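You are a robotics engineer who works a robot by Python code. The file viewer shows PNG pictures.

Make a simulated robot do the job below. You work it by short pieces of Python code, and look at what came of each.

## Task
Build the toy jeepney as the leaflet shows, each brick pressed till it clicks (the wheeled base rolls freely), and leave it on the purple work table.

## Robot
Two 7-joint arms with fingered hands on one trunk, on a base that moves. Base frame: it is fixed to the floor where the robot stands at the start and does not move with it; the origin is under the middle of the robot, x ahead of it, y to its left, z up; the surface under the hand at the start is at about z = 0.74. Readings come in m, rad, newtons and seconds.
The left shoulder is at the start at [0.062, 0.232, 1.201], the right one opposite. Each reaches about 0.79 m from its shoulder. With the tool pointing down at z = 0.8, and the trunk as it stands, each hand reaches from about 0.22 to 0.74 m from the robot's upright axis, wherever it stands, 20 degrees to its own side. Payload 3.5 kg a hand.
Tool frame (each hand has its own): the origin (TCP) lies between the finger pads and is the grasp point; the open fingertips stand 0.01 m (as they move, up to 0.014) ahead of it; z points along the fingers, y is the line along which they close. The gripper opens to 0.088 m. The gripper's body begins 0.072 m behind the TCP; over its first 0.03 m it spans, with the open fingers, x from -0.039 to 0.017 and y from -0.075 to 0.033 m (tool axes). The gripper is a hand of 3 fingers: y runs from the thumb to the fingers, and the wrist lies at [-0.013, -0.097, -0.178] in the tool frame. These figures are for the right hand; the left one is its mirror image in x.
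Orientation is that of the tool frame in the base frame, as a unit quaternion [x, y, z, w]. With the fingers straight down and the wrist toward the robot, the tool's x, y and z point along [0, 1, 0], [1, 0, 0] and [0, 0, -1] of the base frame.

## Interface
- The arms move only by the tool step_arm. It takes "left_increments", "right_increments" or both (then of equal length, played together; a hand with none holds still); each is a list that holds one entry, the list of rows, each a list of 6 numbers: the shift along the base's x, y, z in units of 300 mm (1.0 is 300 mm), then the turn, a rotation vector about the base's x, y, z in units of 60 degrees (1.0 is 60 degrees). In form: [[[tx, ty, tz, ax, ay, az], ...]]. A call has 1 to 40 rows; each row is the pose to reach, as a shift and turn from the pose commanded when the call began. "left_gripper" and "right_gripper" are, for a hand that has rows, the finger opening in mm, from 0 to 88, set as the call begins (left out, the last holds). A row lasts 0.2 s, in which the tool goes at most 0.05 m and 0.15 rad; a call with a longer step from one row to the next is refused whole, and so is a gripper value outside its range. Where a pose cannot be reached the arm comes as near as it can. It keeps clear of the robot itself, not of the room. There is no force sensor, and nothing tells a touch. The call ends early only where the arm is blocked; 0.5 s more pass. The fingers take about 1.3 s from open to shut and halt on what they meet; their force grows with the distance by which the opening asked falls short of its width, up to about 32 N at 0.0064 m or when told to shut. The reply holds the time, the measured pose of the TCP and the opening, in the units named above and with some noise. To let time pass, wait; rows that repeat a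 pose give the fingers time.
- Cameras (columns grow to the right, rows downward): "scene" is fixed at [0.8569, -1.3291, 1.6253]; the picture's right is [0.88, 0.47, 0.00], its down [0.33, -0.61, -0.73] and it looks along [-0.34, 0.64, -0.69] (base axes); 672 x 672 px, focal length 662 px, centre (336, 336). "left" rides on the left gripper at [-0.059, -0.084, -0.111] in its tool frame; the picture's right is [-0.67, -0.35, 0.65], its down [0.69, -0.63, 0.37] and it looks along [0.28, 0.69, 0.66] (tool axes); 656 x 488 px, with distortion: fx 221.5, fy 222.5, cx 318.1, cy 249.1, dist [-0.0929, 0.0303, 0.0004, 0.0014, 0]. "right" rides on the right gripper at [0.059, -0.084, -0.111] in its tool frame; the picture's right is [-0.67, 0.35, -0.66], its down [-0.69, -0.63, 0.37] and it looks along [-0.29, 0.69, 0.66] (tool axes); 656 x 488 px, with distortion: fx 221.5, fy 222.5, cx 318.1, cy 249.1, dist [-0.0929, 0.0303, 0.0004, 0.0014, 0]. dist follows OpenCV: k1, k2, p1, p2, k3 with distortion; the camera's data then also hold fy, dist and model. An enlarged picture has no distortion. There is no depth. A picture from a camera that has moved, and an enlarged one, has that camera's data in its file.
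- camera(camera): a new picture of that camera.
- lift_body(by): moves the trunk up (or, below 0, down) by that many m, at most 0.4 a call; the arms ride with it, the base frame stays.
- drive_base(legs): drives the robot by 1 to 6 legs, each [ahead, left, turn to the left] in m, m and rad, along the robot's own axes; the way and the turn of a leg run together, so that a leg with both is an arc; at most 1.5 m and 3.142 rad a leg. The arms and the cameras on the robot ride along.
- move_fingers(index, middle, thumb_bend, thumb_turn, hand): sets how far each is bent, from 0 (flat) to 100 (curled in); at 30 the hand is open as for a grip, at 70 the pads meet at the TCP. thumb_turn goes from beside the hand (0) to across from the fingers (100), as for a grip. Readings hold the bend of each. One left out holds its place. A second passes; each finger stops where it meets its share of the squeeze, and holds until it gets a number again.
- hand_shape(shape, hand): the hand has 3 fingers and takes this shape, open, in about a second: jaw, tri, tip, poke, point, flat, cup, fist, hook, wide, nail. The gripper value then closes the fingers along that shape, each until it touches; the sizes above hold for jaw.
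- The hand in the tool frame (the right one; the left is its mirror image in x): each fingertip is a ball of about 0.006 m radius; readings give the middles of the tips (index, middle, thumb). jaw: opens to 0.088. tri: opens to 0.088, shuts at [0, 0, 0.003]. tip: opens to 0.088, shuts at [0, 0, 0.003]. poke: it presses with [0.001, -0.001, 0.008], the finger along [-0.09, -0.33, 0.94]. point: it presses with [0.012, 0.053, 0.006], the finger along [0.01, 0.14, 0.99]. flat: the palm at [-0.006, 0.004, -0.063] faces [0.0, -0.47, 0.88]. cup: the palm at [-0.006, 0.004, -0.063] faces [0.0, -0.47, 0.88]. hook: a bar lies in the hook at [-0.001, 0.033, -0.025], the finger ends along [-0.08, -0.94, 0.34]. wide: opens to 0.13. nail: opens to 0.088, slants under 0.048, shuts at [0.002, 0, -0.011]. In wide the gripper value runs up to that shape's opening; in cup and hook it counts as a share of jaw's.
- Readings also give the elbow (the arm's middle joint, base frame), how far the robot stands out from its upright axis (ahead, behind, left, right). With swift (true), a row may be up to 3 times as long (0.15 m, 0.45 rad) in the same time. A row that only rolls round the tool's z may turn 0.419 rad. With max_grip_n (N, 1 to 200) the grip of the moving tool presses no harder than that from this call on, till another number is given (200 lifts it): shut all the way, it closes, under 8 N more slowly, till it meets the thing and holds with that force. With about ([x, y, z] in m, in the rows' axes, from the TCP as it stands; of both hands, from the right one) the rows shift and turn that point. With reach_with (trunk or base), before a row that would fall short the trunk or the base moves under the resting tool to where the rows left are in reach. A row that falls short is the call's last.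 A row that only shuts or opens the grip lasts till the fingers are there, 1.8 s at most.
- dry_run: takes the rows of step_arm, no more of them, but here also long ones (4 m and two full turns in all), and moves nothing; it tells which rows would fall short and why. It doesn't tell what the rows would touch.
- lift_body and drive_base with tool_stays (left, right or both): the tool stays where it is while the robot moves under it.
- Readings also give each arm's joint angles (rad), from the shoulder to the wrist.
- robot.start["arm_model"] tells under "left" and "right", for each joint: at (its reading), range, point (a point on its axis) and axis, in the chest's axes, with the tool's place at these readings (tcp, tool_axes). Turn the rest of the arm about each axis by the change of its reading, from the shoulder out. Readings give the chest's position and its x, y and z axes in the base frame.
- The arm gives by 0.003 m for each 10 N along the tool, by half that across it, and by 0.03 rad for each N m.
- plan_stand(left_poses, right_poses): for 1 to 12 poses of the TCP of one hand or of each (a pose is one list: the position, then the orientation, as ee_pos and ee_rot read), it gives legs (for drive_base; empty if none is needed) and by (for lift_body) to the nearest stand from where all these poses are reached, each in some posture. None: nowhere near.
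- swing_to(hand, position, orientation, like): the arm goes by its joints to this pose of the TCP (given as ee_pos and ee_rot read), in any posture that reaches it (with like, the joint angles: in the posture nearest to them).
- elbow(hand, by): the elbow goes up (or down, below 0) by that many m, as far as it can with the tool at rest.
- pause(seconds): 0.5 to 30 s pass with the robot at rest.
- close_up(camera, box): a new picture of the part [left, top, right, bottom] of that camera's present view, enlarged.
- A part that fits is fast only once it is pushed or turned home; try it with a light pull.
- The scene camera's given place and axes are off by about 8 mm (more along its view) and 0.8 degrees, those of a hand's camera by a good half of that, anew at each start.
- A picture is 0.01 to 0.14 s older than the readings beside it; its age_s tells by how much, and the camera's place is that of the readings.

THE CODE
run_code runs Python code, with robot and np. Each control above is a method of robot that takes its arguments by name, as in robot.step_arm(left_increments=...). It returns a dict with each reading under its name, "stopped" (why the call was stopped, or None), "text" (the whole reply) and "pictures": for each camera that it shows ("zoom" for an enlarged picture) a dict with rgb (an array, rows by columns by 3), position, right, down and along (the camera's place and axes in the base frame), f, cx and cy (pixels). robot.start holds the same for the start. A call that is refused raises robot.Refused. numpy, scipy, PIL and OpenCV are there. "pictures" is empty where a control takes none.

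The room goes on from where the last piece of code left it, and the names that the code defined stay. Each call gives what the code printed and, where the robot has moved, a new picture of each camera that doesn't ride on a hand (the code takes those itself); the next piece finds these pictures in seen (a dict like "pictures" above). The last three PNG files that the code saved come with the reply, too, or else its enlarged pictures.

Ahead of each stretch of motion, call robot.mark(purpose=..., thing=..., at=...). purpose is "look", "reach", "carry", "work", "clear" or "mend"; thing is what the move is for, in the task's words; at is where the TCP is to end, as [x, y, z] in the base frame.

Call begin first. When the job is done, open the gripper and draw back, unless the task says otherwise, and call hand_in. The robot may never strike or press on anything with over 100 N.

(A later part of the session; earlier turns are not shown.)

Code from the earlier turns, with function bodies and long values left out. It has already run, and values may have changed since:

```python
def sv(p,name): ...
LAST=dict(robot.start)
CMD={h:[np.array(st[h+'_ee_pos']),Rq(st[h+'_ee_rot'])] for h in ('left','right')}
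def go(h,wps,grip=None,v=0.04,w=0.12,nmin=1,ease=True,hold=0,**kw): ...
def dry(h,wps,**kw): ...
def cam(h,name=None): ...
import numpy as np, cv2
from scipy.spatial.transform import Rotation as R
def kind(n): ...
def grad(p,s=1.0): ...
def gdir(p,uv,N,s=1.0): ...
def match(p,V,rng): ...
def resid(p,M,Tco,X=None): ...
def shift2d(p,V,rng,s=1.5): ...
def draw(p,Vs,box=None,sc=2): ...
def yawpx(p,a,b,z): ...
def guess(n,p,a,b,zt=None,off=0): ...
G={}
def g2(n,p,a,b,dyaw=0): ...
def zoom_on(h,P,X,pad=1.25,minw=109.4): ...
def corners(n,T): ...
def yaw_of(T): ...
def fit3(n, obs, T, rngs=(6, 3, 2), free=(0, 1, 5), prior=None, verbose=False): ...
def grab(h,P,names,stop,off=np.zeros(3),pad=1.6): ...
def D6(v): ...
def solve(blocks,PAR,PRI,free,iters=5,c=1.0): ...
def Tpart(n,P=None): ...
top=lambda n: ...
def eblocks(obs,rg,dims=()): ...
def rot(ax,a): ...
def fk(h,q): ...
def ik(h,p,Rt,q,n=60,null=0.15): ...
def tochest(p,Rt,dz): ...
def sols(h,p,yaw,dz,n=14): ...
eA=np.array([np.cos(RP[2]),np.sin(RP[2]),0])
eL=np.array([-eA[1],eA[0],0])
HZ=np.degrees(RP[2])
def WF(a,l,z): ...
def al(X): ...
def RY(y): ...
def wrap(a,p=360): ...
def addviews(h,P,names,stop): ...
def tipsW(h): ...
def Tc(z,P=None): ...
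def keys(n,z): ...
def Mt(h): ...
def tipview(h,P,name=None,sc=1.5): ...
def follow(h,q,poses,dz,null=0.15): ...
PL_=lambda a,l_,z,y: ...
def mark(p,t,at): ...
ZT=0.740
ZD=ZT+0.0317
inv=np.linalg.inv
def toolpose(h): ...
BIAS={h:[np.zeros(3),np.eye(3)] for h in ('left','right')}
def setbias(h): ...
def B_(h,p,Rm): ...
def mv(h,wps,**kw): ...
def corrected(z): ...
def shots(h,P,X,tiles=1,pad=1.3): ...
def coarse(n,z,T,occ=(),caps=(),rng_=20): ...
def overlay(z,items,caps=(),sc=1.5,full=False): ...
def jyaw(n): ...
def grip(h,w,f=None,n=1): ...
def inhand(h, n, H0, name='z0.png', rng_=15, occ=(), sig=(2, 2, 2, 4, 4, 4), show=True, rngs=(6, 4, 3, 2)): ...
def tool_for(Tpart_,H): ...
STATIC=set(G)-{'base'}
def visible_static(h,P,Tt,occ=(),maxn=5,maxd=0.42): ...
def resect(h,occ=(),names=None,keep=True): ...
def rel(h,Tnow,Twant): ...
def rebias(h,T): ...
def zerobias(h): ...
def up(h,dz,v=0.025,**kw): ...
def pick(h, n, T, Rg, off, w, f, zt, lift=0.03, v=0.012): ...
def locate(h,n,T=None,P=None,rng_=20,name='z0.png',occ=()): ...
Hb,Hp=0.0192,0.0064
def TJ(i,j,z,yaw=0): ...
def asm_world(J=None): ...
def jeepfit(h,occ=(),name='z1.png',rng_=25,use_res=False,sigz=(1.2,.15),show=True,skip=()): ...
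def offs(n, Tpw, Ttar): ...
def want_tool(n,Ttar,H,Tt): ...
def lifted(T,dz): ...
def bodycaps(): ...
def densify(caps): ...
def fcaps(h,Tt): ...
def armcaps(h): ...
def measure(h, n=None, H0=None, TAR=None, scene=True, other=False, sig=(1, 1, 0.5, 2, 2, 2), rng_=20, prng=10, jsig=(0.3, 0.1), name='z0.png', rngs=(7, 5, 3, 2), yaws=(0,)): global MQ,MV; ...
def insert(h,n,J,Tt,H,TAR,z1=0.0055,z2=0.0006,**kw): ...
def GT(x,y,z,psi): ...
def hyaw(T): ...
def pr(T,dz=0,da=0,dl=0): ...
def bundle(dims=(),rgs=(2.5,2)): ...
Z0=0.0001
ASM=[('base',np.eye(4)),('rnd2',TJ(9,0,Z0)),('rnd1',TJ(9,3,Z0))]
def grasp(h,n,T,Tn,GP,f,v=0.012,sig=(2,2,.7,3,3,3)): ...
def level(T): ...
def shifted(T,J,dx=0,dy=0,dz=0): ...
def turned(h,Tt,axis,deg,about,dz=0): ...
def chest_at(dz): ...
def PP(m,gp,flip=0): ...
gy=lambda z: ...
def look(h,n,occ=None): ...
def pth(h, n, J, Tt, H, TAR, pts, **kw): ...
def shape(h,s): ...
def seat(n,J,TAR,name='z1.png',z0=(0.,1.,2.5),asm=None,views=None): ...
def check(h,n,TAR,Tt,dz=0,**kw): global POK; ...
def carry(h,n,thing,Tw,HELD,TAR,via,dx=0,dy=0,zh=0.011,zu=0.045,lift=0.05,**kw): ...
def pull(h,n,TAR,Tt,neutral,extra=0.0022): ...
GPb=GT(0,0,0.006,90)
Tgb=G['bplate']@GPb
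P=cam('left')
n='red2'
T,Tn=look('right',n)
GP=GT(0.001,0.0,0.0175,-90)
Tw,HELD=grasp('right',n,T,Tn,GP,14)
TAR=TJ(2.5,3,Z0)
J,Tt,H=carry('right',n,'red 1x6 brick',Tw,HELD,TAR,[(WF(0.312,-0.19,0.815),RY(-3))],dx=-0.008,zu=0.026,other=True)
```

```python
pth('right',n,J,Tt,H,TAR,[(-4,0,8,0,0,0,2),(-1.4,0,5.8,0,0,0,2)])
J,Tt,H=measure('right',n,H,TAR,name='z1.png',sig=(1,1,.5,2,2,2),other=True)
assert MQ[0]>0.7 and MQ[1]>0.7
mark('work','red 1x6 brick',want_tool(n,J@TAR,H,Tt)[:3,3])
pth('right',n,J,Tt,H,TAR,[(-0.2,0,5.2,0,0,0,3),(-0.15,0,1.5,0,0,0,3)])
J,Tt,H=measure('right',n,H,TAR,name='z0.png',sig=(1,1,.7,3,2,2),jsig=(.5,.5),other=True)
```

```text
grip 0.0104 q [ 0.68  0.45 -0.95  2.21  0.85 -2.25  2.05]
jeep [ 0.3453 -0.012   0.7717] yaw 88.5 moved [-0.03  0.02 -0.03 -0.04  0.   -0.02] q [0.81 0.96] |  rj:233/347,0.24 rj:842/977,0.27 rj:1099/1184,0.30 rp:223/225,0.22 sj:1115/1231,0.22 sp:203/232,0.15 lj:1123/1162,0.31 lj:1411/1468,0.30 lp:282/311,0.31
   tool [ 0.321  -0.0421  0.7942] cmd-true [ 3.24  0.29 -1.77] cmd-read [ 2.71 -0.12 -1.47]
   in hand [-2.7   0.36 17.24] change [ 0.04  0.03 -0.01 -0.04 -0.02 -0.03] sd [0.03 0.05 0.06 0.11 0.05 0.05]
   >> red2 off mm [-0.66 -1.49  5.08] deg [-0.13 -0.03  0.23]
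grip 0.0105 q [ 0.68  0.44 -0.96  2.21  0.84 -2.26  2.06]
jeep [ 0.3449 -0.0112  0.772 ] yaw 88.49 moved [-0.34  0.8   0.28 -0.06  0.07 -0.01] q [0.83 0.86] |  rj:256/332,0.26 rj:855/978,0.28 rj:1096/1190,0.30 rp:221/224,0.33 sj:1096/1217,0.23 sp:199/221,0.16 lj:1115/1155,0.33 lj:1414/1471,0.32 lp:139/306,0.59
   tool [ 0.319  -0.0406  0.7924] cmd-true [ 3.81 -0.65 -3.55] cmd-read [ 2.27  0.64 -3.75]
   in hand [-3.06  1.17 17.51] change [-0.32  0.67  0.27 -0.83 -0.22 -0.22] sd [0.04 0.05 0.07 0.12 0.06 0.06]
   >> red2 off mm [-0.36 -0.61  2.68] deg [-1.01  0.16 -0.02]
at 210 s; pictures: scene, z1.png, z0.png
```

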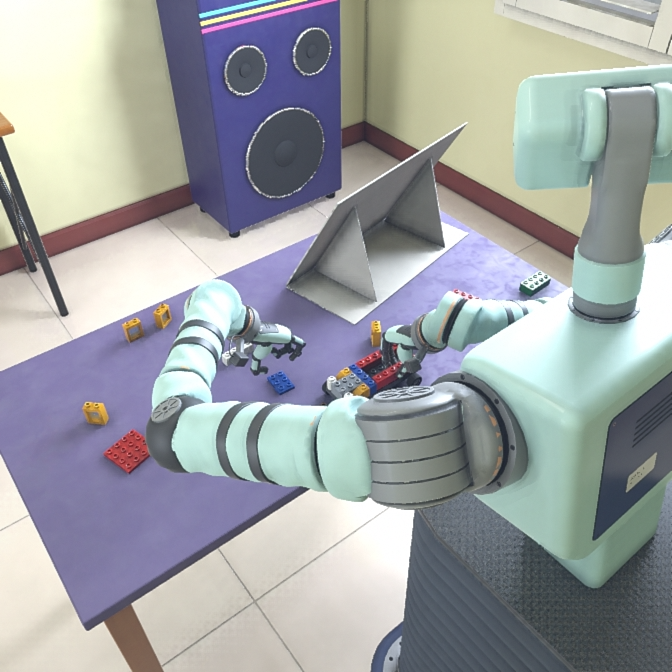

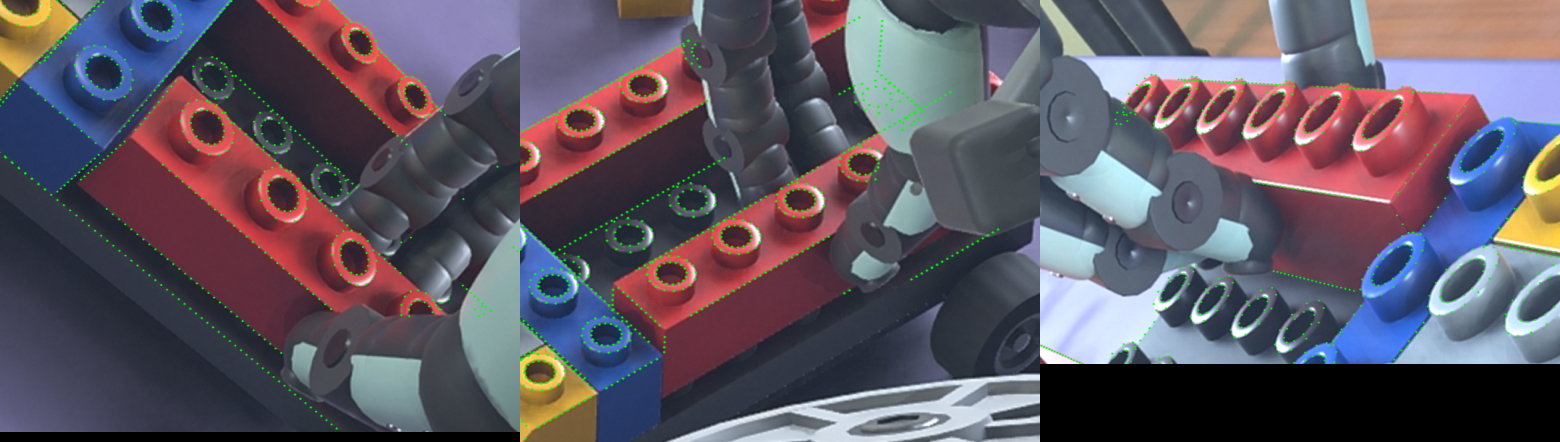

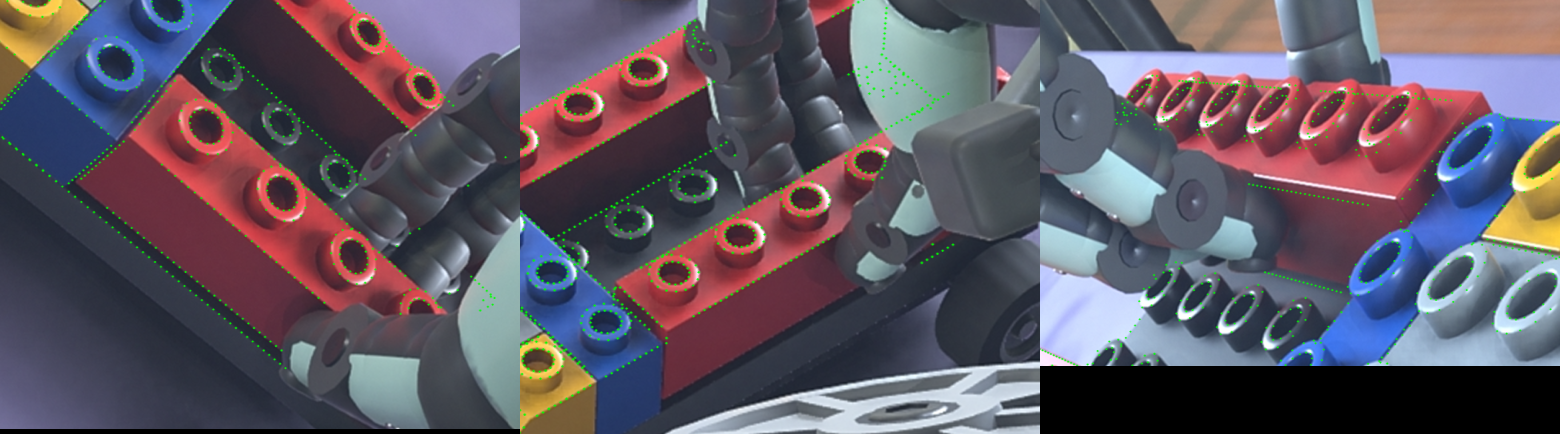

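```python
import inspect
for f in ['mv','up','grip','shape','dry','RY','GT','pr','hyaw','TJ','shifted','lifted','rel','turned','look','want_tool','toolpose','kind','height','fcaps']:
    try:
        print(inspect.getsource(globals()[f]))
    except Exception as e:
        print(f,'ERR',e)
print(BIAS, ZT, ZD, Hb, Hp)
print({k:kind(k) for k in G if k!='base'})
```

```text
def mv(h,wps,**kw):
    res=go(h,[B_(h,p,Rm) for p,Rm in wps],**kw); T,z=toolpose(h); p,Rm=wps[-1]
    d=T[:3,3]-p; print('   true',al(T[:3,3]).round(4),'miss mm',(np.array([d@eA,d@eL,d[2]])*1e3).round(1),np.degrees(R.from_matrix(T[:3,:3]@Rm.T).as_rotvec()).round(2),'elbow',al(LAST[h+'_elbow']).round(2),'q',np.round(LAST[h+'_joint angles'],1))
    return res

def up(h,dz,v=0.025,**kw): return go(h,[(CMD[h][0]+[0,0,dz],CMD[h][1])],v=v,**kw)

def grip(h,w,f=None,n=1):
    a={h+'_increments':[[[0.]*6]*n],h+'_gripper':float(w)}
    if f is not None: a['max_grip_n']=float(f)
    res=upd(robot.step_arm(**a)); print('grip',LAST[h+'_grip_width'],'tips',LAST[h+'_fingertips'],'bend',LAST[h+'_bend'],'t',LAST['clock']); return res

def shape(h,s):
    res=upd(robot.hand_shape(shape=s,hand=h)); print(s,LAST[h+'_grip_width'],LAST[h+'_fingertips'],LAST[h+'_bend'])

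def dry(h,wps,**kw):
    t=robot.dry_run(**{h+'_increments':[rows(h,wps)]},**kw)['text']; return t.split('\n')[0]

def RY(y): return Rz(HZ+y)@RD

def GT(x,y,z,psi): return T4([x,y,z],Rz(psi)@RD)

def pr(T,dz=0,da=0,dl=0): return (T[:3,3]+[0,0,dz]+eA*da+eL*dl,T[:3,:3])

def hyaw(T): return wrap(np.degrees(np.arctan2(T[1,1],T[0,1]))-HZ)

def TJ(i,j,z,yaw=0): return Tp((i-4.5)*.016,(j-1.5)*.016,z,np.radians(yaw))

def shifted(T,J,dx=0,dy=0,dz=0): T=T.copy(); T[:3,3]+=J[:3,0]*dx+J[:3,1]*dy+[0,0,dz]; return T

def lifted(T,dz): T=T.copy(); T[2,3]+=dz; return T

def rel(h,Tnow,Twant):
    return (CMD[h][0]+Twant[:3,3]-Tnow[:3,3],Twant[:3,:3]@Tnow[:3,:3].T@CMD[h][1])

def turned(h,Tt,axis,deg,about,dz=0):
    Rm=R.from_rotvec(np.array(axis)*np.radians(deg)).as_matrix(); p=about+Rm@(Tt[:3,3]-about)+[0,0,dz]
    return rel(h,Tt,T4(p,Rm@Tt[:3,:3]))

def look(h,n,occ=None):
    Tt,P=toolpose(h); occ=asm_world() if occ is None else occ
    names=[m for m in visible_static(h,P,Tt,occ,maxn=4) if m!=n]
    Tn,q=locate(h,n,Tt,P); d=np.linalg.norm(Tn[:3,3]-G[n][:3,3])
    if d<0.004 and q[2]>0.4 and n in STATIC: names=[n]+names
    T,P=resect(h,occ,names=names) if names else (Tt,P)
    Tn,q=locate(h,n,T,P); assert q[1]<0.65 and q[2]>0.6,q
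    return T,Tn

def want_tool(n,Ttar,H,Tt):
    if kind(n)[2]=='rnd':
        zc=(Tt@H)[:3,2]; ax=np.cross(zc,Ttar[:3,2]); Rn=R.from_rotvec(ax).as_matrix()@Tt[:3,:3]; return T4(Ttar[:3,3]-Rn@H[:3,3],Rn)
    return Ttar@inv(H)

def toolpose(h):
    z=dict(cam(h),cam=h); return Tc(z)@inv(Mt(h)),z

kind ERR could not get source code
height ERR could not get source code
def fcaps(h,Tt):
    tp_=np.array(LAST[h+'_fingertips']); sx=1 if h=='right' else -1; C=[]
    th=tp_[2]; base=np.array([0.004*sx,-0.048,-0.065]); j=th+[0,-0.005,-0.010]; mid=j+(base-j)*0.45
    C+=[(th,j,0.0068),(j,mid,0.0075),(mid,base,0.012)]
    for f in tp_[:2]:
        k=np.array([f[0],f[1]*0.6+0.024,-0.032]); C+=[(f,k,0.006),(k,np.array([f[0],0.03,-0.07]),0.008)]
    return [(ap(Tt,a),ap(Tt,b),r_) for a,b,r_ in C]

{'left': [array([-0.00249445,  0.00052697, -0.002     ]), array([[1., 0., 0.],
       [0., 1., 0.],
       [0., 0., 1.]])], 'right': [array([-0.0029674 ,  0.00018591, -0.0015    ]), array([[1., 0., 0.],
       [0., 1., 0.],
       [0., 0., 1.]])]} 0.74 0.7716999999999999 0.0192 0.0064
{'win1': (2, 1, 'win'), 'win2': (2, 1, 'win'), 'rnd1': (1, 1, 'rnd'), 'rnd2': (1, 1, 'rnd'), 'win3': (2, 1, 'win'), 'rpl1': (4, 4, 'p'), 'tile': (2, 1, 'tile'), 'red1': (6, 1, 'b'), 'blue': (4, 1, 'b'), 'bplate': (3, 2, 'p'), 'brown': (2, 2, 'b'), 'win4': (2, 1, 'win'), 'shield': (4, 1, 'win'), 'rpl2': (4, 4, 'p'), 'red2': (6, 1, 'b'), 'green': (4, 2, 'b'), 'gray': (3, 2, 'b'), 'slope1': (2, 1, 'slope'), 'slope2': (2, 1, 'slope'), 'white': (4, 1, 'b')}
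at 210 s; pictures: none, as the robot has not moved
```

```python
mark('work','red 1x6 brick',Tt[:3,3]-[0,0,0.003])
up('right',-0.0100,v=0.0016,ease=False,grip=0,max_grip_n=26)
J,Tt,H=check('right',n,TAR,Tt,other=True)
print('cmd-true z',(CMD['right'][0][2]-Tt[2,3])*1e3)
```

```text
right at [ 0.5482 -0.5739  0.7881] err mm [ 2.9 -2.5  9.3] deg [-0.14  0.47 -0.15] grip 0.0091
jeep [ 0.3457 -0.0115  0.7711] yaw 88.5 moved [ 0.81 -0.33 -0.62 -0.06  0.    0.01] q [0.79 0.96] |  rj:253/329,0.35 rj:861/986,0.30 rj:1085/1187,0.29 rp:208/214,0.20 sj:1107/1210,0.22 sp:188/229,0.16 lj:1095/1158,0.33 lj:1395/1470,0.32 lp:276/310,0.26
   tool [ 0.3201 -0.0407  0.7871] cmd-true [ 2.71 -0.6  -8.2 ] cmd-read [ 3.69 -1.14 -9.25]
   in hand [-3.    0.29 15.6 ] change [-0.16  1.58  1.36  0.88 -0.1   0.15] sd [0.03 0.05 0.06 0.11 0.05 0.05]
   SEAT red2 z 0.14 xy [-0.04  0.01] tilt [0.95 0.02 0.02] corners [ 0.02  0.29 -0.01  0.26] fit 605 675 0.21
cmd-true z -8.20319046086626
at 211 s; pictures: scene, z0.png, z1.png
```

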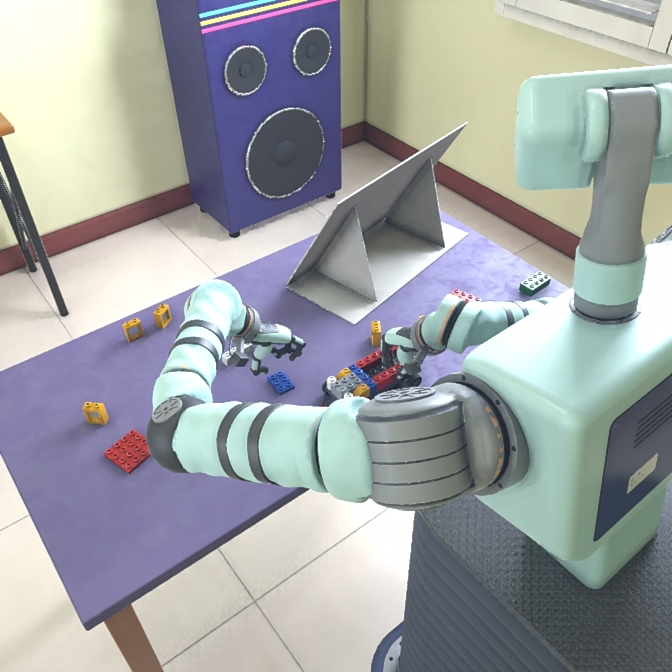

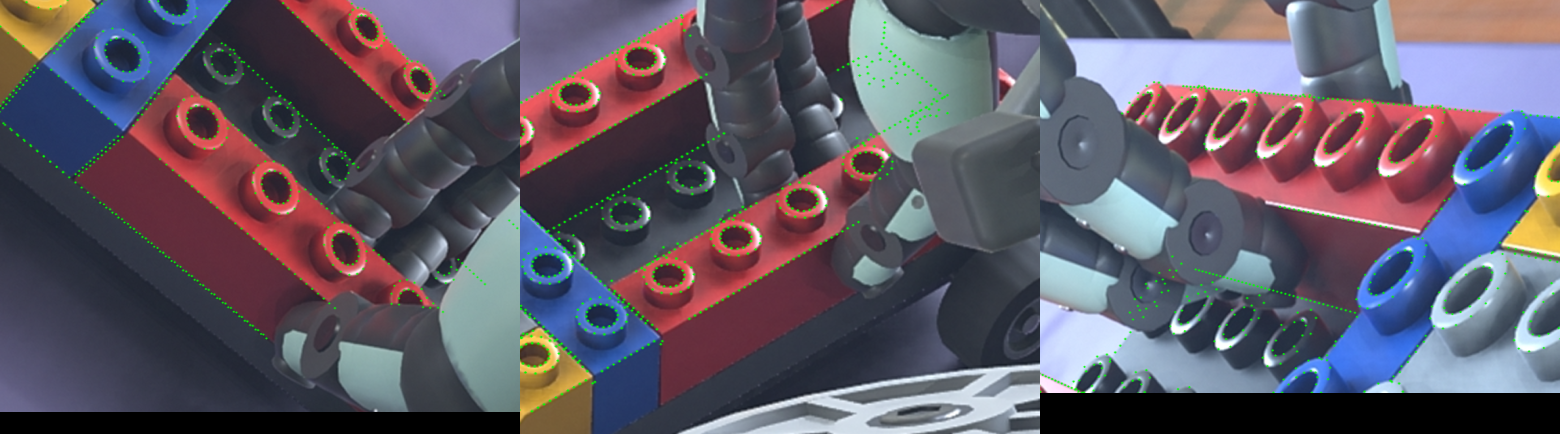

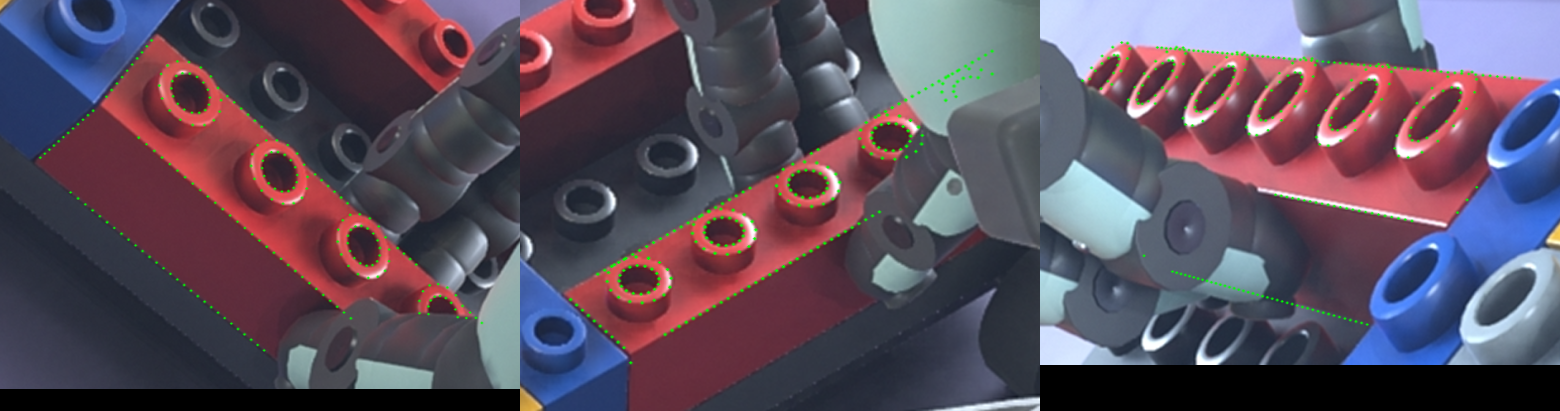

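```python
mark('work','red 1x6 brick',Tt[:3,3]+[0,0,0.001])
J,Tt,H=pull('right',n,TAR,Tt,-0.0018)
print('cmd-true z',(CMD['right'][0][2]-Tt[2,3])*1e3)
```

```text
right at [ 0.5469 -0.5725  0.7901] err mm [ 1.6 -1.1  2.6] deg [-0.06  0.12 -0.14] grip 0.0087
jeep [ 0.3462 -0.0124  0.771 ] yaw 88.74 moved [ 0.41 -0.87 -0.74 -0.05  0.02  0.24] q [0.8  0.91] |  rj:275/369,0.30 rj:897/1017,0.31 rj:1083/1176,0.30 rp:220/236,0.15 sj:1095/1200,0.21 sp:183/208,0.15
   tool [ 0.3206 -0.0416  0.7882] cmd-true [ 2.21  0.34 -0.7 ] cmd-read [ 1.95 -0.37 -2.65]
   in hand [-3.1   0.42 16.79] change [-2.27 -0.14  0.22  0.4  -0.14 -0.02] sd [0.06 0.09 0.12 0.14 0.17 0.14]
   SEAT red2 z 0.22 xy [-0.02 -0.02] tilt [0.39 0.01 0.  ] corners [0.17 0.28 0.15 0.26] fit 378 398 0.14
cmd-true z -0.7046718960086462
at 212 s; pictures: scene, z0.png, z1.png
```

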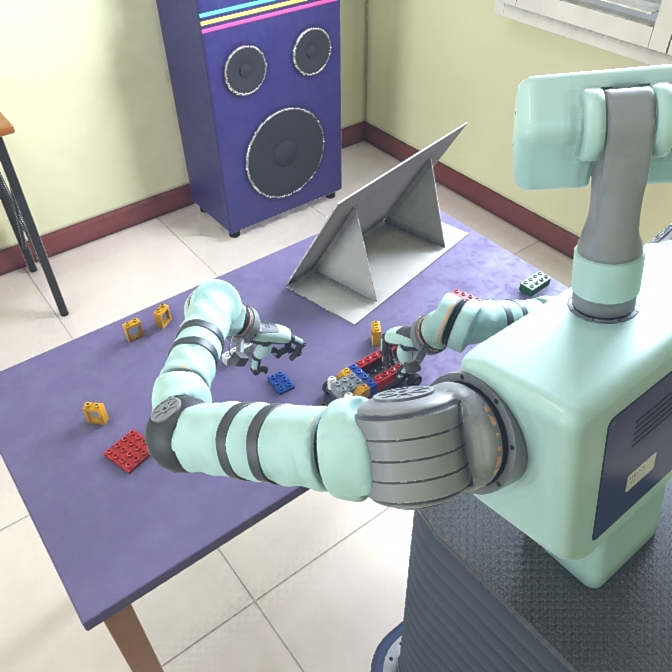

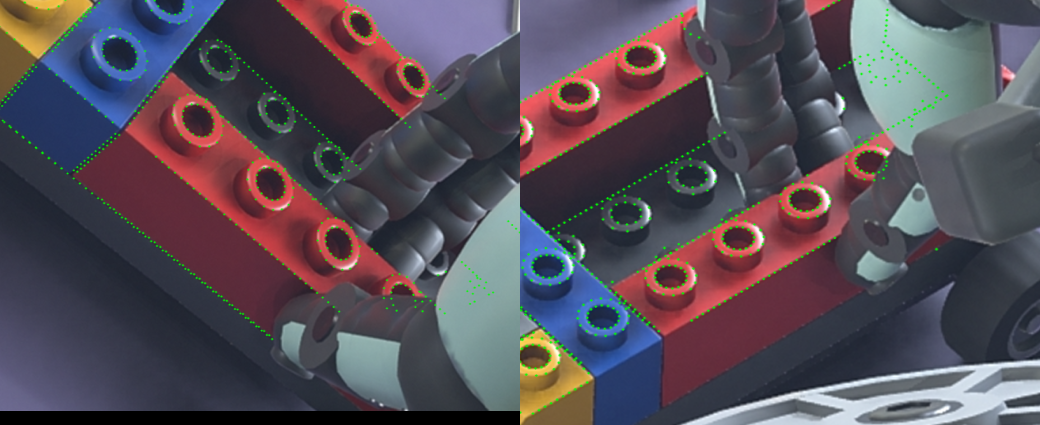

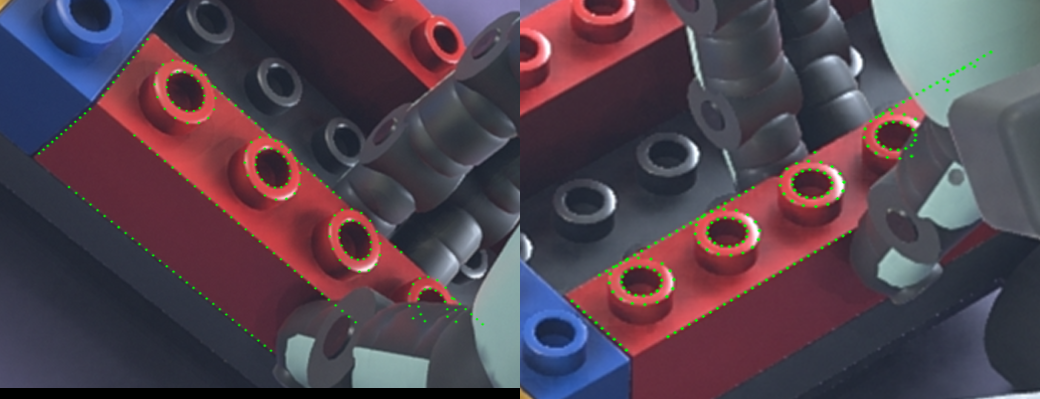

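```python
up('right',0.0016,v=0.005,ease=False)
J,Tt,H=check('right',n,TAR,Tt,jsig=(2,3),other=True)
print('cmd-true z',(CMD['right'][0][2]-Tt[2,3])*1e3)
```

```text
right at [ 0.5469 -0.5724  0.7924] err mm [ 1.6 -1.   3.3] deg [-0.06  0.12 -0.14] grip 0.0087
jeep [ 0.3447 -0.0114  0.774 ] yaw 88.38 moved [-1.43  1.02  2.34 -1.17  0.51 -0.36] q [0.81 0.8 ] |  rj:246/319,0.33 rj:845/956,0.31 rj:1091/1182,0.34 rp:187/195,0.31 sj:1101/1216,0.26 sp:176/210,0.26 lj:1120/1171,0.37 lj:1368/1443,0.33 lp:98/268,0.84
   tool [ 0.3191 -0.0402  0.792 ] cmd-true [ 3.71 -1.12 -2.9 ] cmd-read [ 1.91 -0.28 -3.35]
   in hand [-3.35  1.58 18.26] change [ 1.1   1.44 -0.02  0.17 -0.28 -0.19] sd [0.03 0.06 0.07 0.17 0.05 0.06]
   SEAT red2 z 0.15 xy [-0.01  0.02] tilt [0.68 0.05 0.02] corners [0.1  0.28 0.01 0.2 ] fit 588 683 0.27
cmd-true z -2.9047702200604153
at 213 s; pictures: scene, z0.png, z1.png
```

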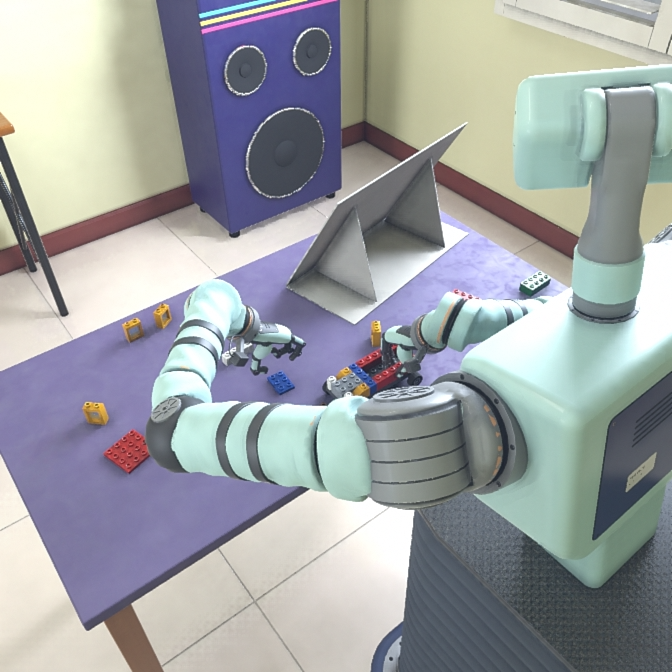

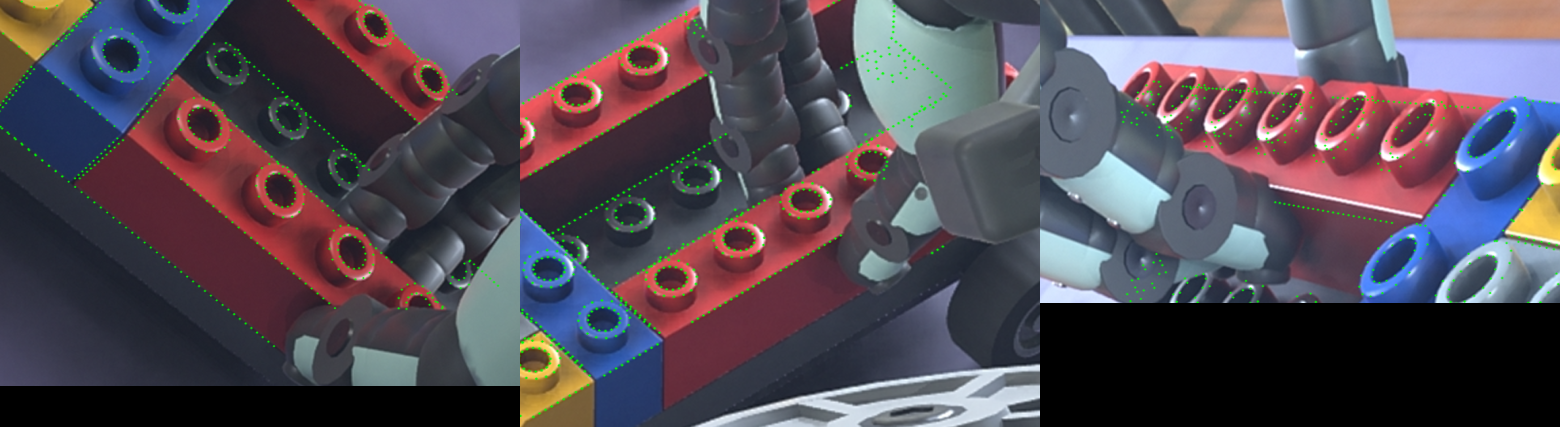

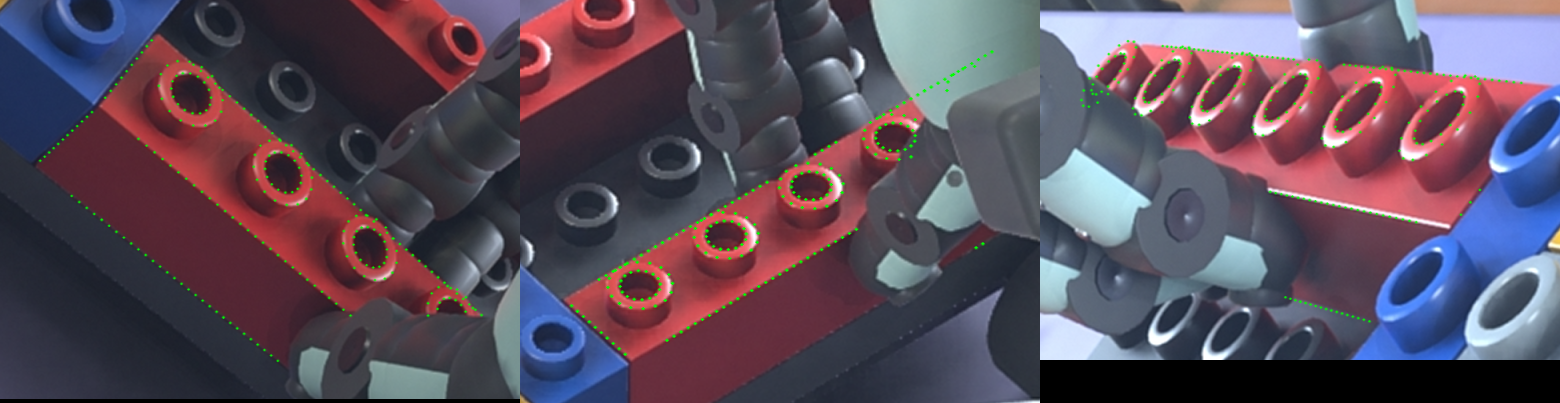

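```python
ASM.append((n,TAR))
mark('clear','red 1x6 brick',Tt[:3,3]+[0,0,0.04])
up('right',-0.0026,v=0.003,ease=False)
grip('right',26)
for m in ['shield','win4']:
    print(m,al(G[m][:3,3]).round(4),wrap(np.degrees(yaw_of(G[m]))-HZ))
pz=cam('right','z0.png'); pl=cam('left','z1.png')
```

```text
right at [ 0.5461 -0.5733  0.7902] err mm [ 0.8 -1.9  3.7] deg [-0.06  0.12 -0.14] grip 0.0087
grip 0.0249 tips [[0.0055, 0.0197, 0.0046], [-0.0101, 0.0193, 0.0035], [-0.0001, -0.0198, 0.0021]] bend [58.0, 58.0, 59.0, 100.0] t 214.7
shield [ 0.3795 -0.1702  0.74  ] 140.14421858167253
win4 [ 0.4378 -0.0992  0.74  ] 145.14704288833207
at 215 s; pictures: scene, z0.png, z1.png
```

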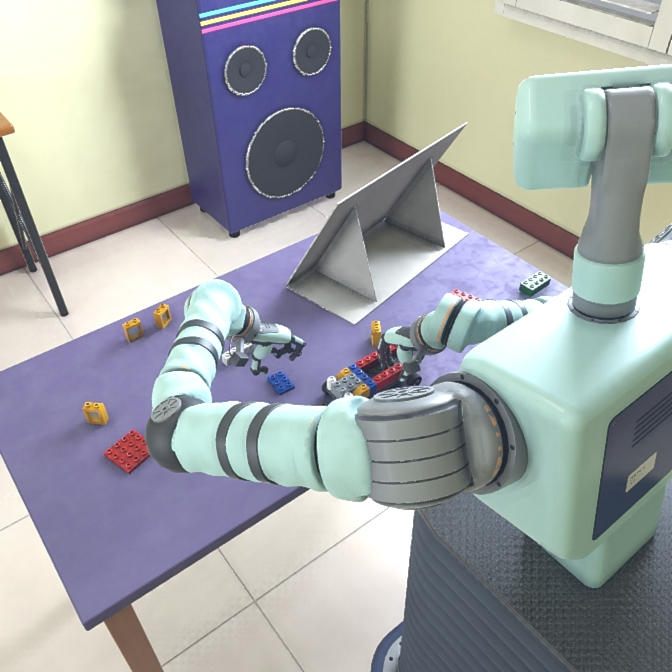

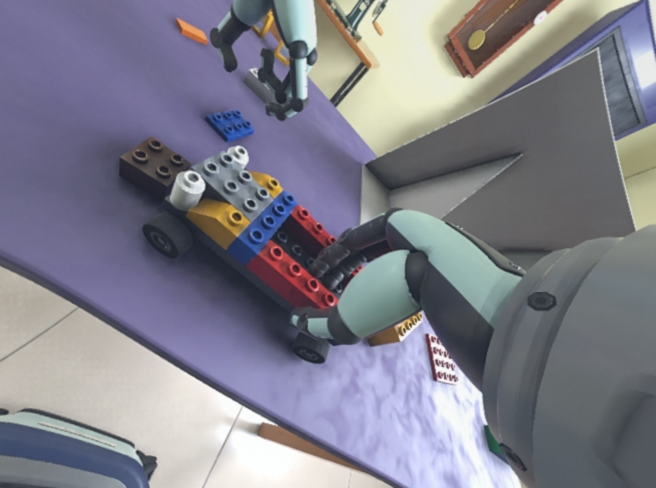

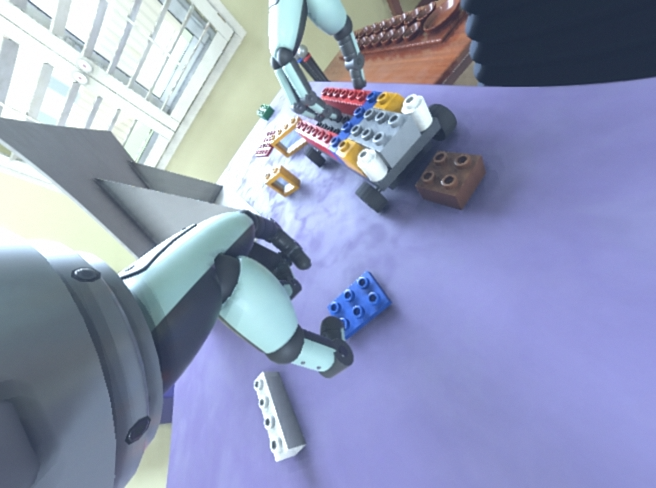

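```python
GPs=GT(0,0,0.031,-90); Tgs=G['shield']@GPs; print(hyaw(Tgs))
p0,R0=CMD['right']
wps=[(p0+[0,0,0.036],R0),pr(Tgs,0.052,0,0.02),pr(Tgs,0.034)]
print(dry('right',wps+[pr(Tgs)]))
mark('reach','windshield',Tgs[:3,3])
go('right',[wps[0]]+[B_('right',*w) for w in wps[1:]],v=0.03)
STATIC.discard('red2')
T,Tn=look('right','shield')
```

```text
50.14421858167259
every row is in reach
right at [ 0.5434 -0.4305  0.8066] err mm [ 2.3 -0.2  3.1] deg [-0.55  0.2  -0.25] grip 0.0247
shield at [ 0.38   -0.1692  0.74  ] yaw 140.47 moved mm [0.5 1. ] 0.33 fit [260.     0.3    0.93]
resect ['shield', 'win4', 'bplate'] res [0.25, 0.31, 0.33] sd [0.07 0.06 0.1  0.02 0.03 0.01]
   true [ 0.3801 -0.171   0.8053] | cam-true [ 0.6  1.  -0.4] | read-true [0.1 1.  1.3] | cmd-true [ 2.3  1.7 -1.8] rot [-0.03 -0.21  0.02]
shield at [ 0.3795 -0.1702  0.74  ] yaw 140.26 moved mm [ 0. -0.] 0.11 fit [262.     0.21   0.98]
at 217 s; pictures: scene, z0.png
```

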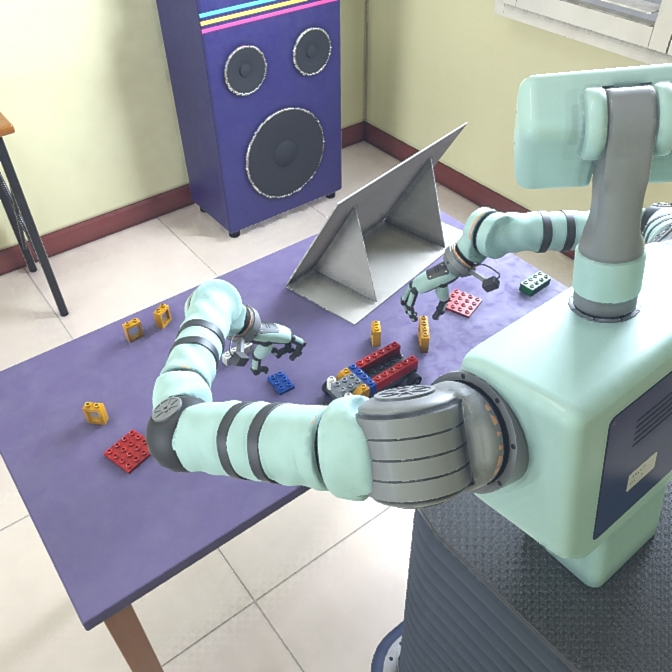

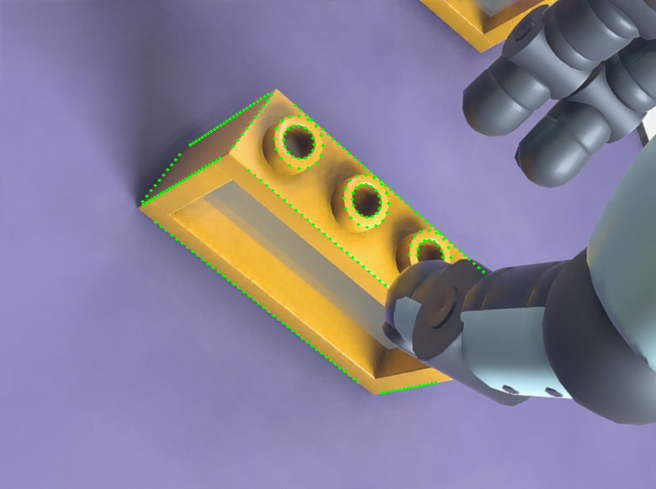

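```python
T,Tn=look('left','bplate')
print(LAST['left_fingertips'],LAST['left_grip_width'],LAST['left_bend'])
print('tool in part frame',(inv(Tn)@T)[:3,3].round(4),hyaw(T), hyaw(Tn@GPb))
im=tipview('left',toolpose('left')[1],'z1.png')
pz=cam('right','z2.png')
```

```text
bplate at [0.4592 0.1092 0.74  ] yaw 174.92 moved mm [-0.1 -1.1] -0.01 fit [306.     0.45   0.92]
resect ['bplate', 'brown', 'win4', 'shield'] res [0.44, 0.41, 0.23, 0.38] sd [0.06 0.03 0.04 0.01 0.02 0.01]
   true [0.4607 0.1106 0.7811] | cam-true [-0.2 -1.1  0. ] | read-true [-0.1  0.4  0.1] | cmd-true [ 1.1  0.1 -2.1] rot [ 0.01 -0.01  0.03]
bplate at [0.4594 0.1103 0.74  ] yaw 174.95 moved mm [ 0. -0.] 0.02 fit [305.     0.45   0.91]
[[-0.0005, 0.0271, -0.0114], [0.0075, -0.0032, -0.0385], [-0.0006, -0.0276, -0.0104]] 0.0428 [58.0, 93.0, 38.0, 100.0]
tool in part frame [-0.0013 -0.0005  0.0411] -94.99201127677125 -95.04696002193859
at 217 s; pictures: z0.png, z1.png, z2.png
```

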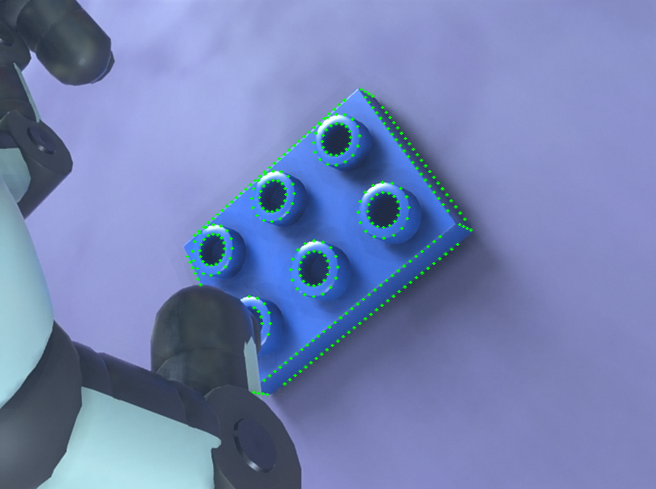

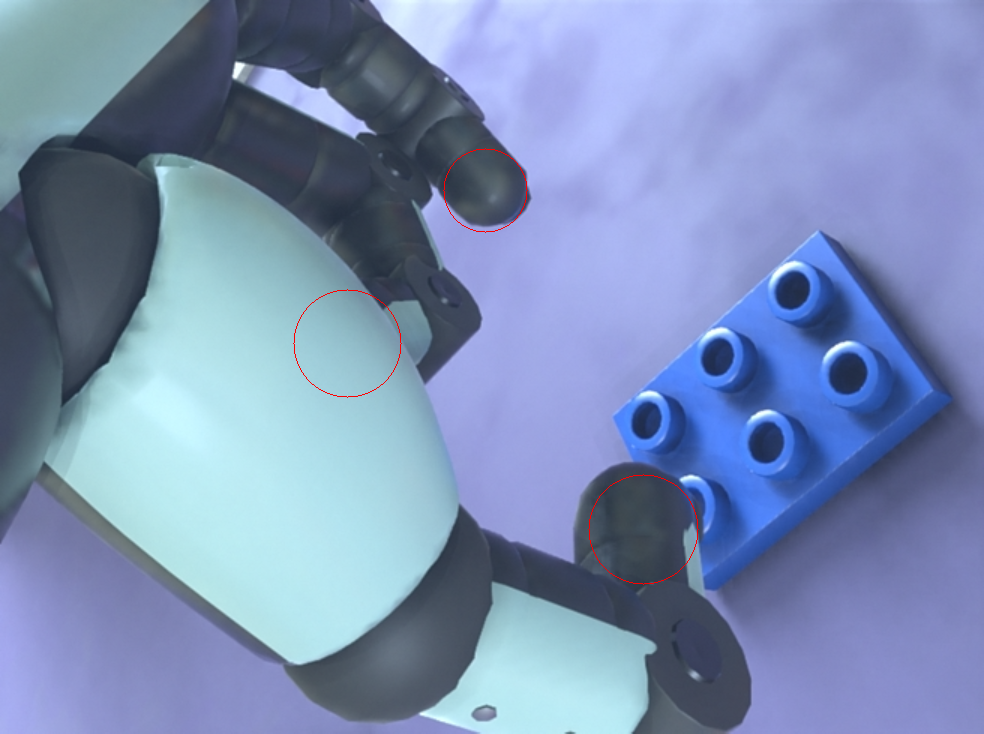

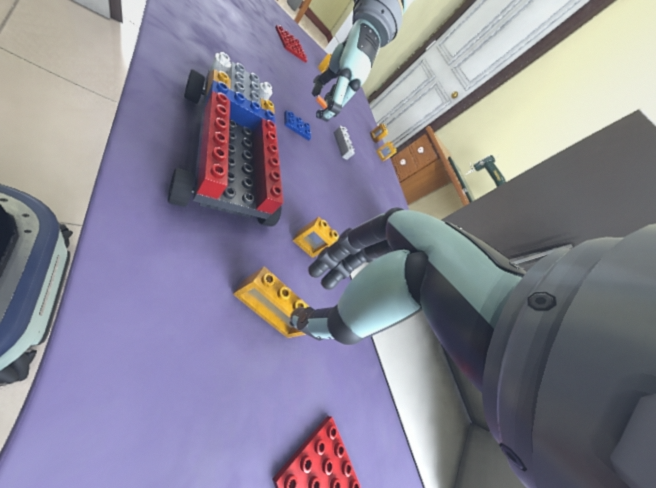

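```python
n='bplate'; G[n]=Tn
GPb=GT(0,0,-0.0035,90); Tw=Tn@GPb
print(dry('left',[rel('left',T,Tw)]))
mark('reach','blue 2x3 plate',Tw[:3,3])
go('left',[rel('left',T,lifted(Tw,0.008)),rel('left',T,Tw)],v=0.010)
T2,P2=resect('left',asm_world(),names=['bplate','brown','win4','shield'],keep=False)
print((inv(Tn)@T2)[:3,3].round(4), LAST['left_fingertips'])
im=tipview('left',toolpose('left')[1],'z1.png')
Tr,Pr=toolpose('right'); X=tipsW('left'); z=zoom_on('right',Pr,np.r_[X[[0,2]]+.015,X[[0,2]]-.015],1.1); sv(z,'z2.png')
```

```text
every row is in reach
left at [ 0.3608 -0.6575  0.7363] err mm [ 1.9 -1.1  1.9] deg [ 0.17 -0.11  0.01] grip 0.0428
resect ['bplate', 'brown', 'win4', 'shield'] res [0.41, 0.44, 0.37, 0.44] sd [0.05 0.02 0.03 0.01 0.02 0.01]
   true [0.4587 0.1106 0.7363] | cam-true [-0.8 -0.2 -0.3] | read-true [-0.4  0.  -0. ] | cmd-true [ 1.8 -0.2 -1.9] rot [-0.04  0.04 -0.01]
[ 0.0007 -0.0002 -0.0037] [[-0.0005, 0.0271, -0.0114], [0.0075, -0.0032, -0.0385], [-0.0006, -0.0276, -0.0104]]
at 219 s; pictures: scene, z1.png, z2.png
```

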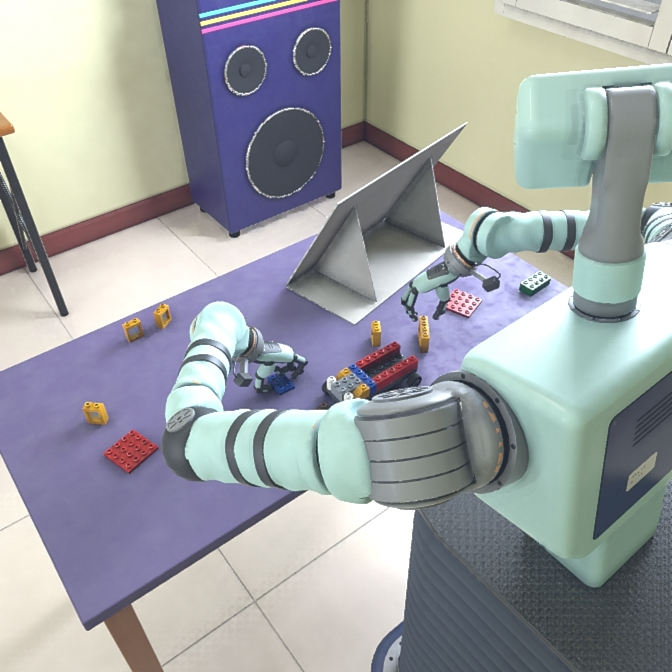

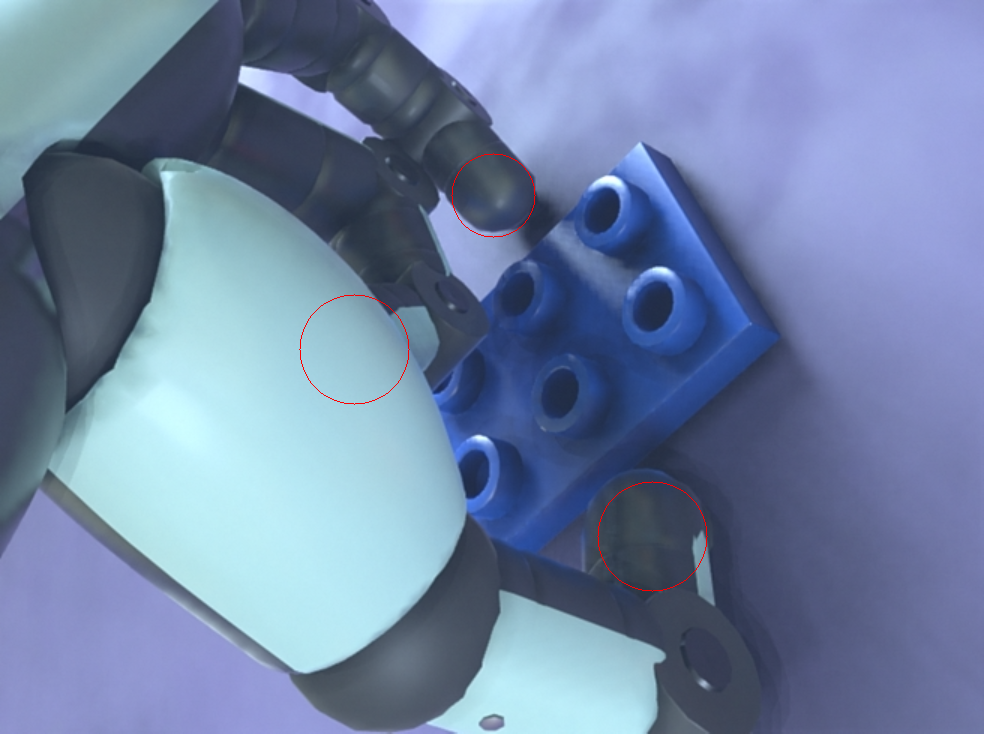

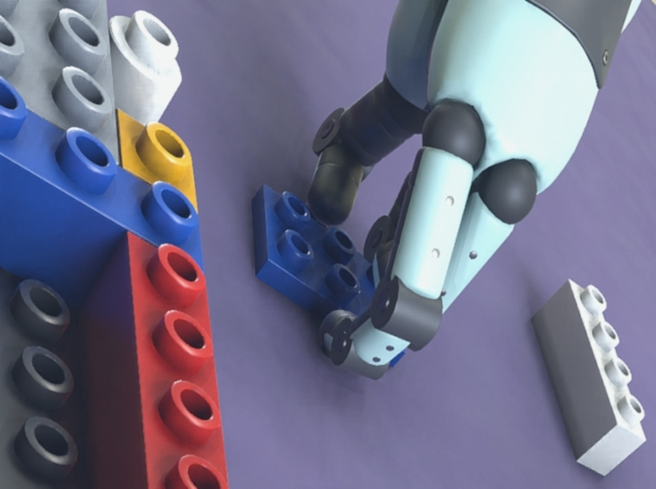

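```python
up('left',-0.002,v=0.004,ease=False)
grip('left',0,5)
STATIC.discard(n)
T2,P2=resect('left',asm_world(),names=['brown','win4','shield'],keep=False)
HELD,z=inhand('left',n,inv(T2)@Tn,sig=(2,2,2,4,4,4))
print(HELD[:3,3].round(4), np.degrees(R.from_matrix((T2@HELD)[:3,:3]).as_euler('xyz')).round(2),(T2@HELD)[2,3])
Tr,Pr=toolpose('right'); X=tipsW('left'); z=zoom_on('right',Pr,np.r_[X[[0,2]]+.015,X[[0,2]]-.015],1.1); sv(z,'z2.png')
```

```text
left at [ 0.3612 -0.6562  0.7354] err mm [2.3 0.2 3. ] deg [ 0.17 -0.11  0.13] grip 0.0428
grip 0.0338 tips [[-0.0014, 0.0209, -0.0109], [0.0075, -0.0032, -0.0385], [-0.0007, -0.0229, -0.0109]] bend [67.0, 93.0, 41.0, 100.0] t 220.1
resect ['brown', 'win4', 'shield'] res [0.29, 0.31, 0.52] sd [0.08 0.02 0.07 0.01 0.02 0.01]
   true [0.459  0.1101 0.7356] | cam-true [-0.9 -1.4 -0.3] | read-true [-1.7 -1.7  0.3] | cmd-true [ 1.5  0.3 -3.1] rot [0.01 0.04 0.02]
bplate in hand: change mm/deg [ 0.55  0.98  0.38 -0.14 -0.46  0.09] sd [0.07 0.13 0.15 0.19 0.17 0.11] fit 197 0.45 0.84
[ 0.0009  0.0008 -0.0041] [  0.14  -0.46 -28.38] 0.7396086035153642
at 220 s; pictures: scene, z0.png, z2.png
```

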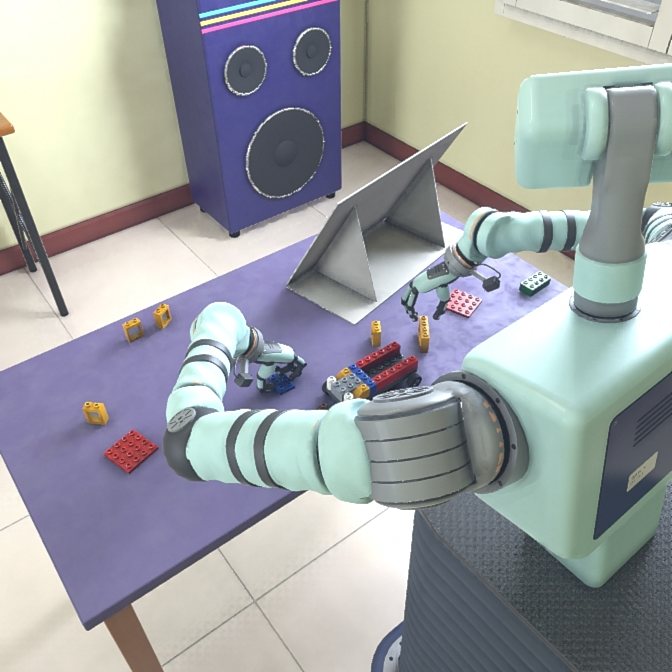

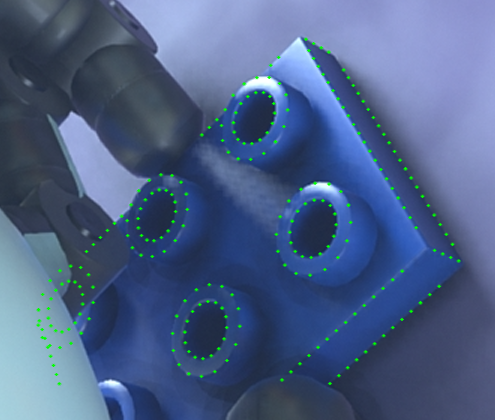

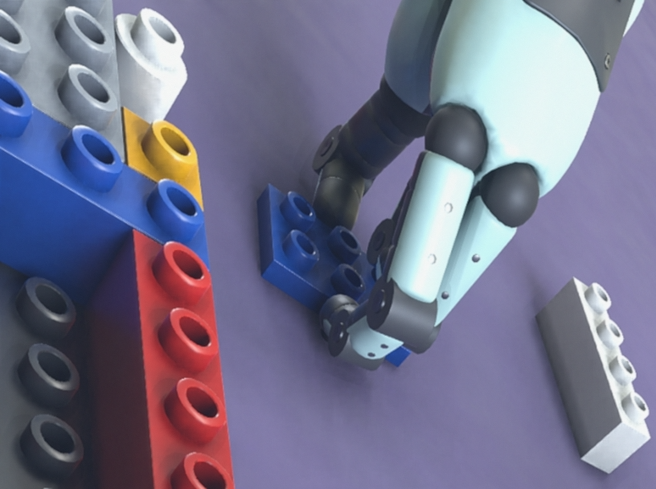

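```python
TAR=TJ(8,1.5,Hb+Z0,180)
mark('carry','blue 2x3 plate',(G['base']@TAR@inv(HELD))[:3,3])
up('left',0.032,v=0.008,ease=False)
print(LAST['left_fingertips'])
HELD,z=inhand('left',n,HELD,sig=(2,2,2,6,6,6))
Tt,P=toolpose('left'); print(HELD[:3,3].round(4), np.degrees(R.from_matrix((Tt@HELD)[:3,:3]).as_euler('xyz')).round(2),(Tt@HELD)[2,3])
Tr,Pr=toolpose('right'); X=tipsW('left'); z=zoom_on('right',Pr,np.r_[X[[0,2]]+.015,X[[0,2]]-.015],1.1); sv(z,'z2.png')
```

```text
left at [ 0.3612 -0.6554  0.7664] err mm [2.3 1.  2. ] deg [ 0.05 -0.09  0.01] grip 0.0251
[[-0.0033, 0.0182, -0.0104], [0.0079, -0.0034, -0.0472], [-0.002, -0.0223, -0.0101]]
bplate in hand: change mm/deg [-1.3  -0.87  2.94 -7.96 -1.74  0.26] sd [0.06 0.11 0.13 0.18 0.16 0.09] fit 234 0.32 0.96
[-0.0005  0.0003 -0.0012] [  8.15  -2.18 -28.94] 0.7675919902890997
at 222 s; pictures: scene, z0.png, z2.png
```

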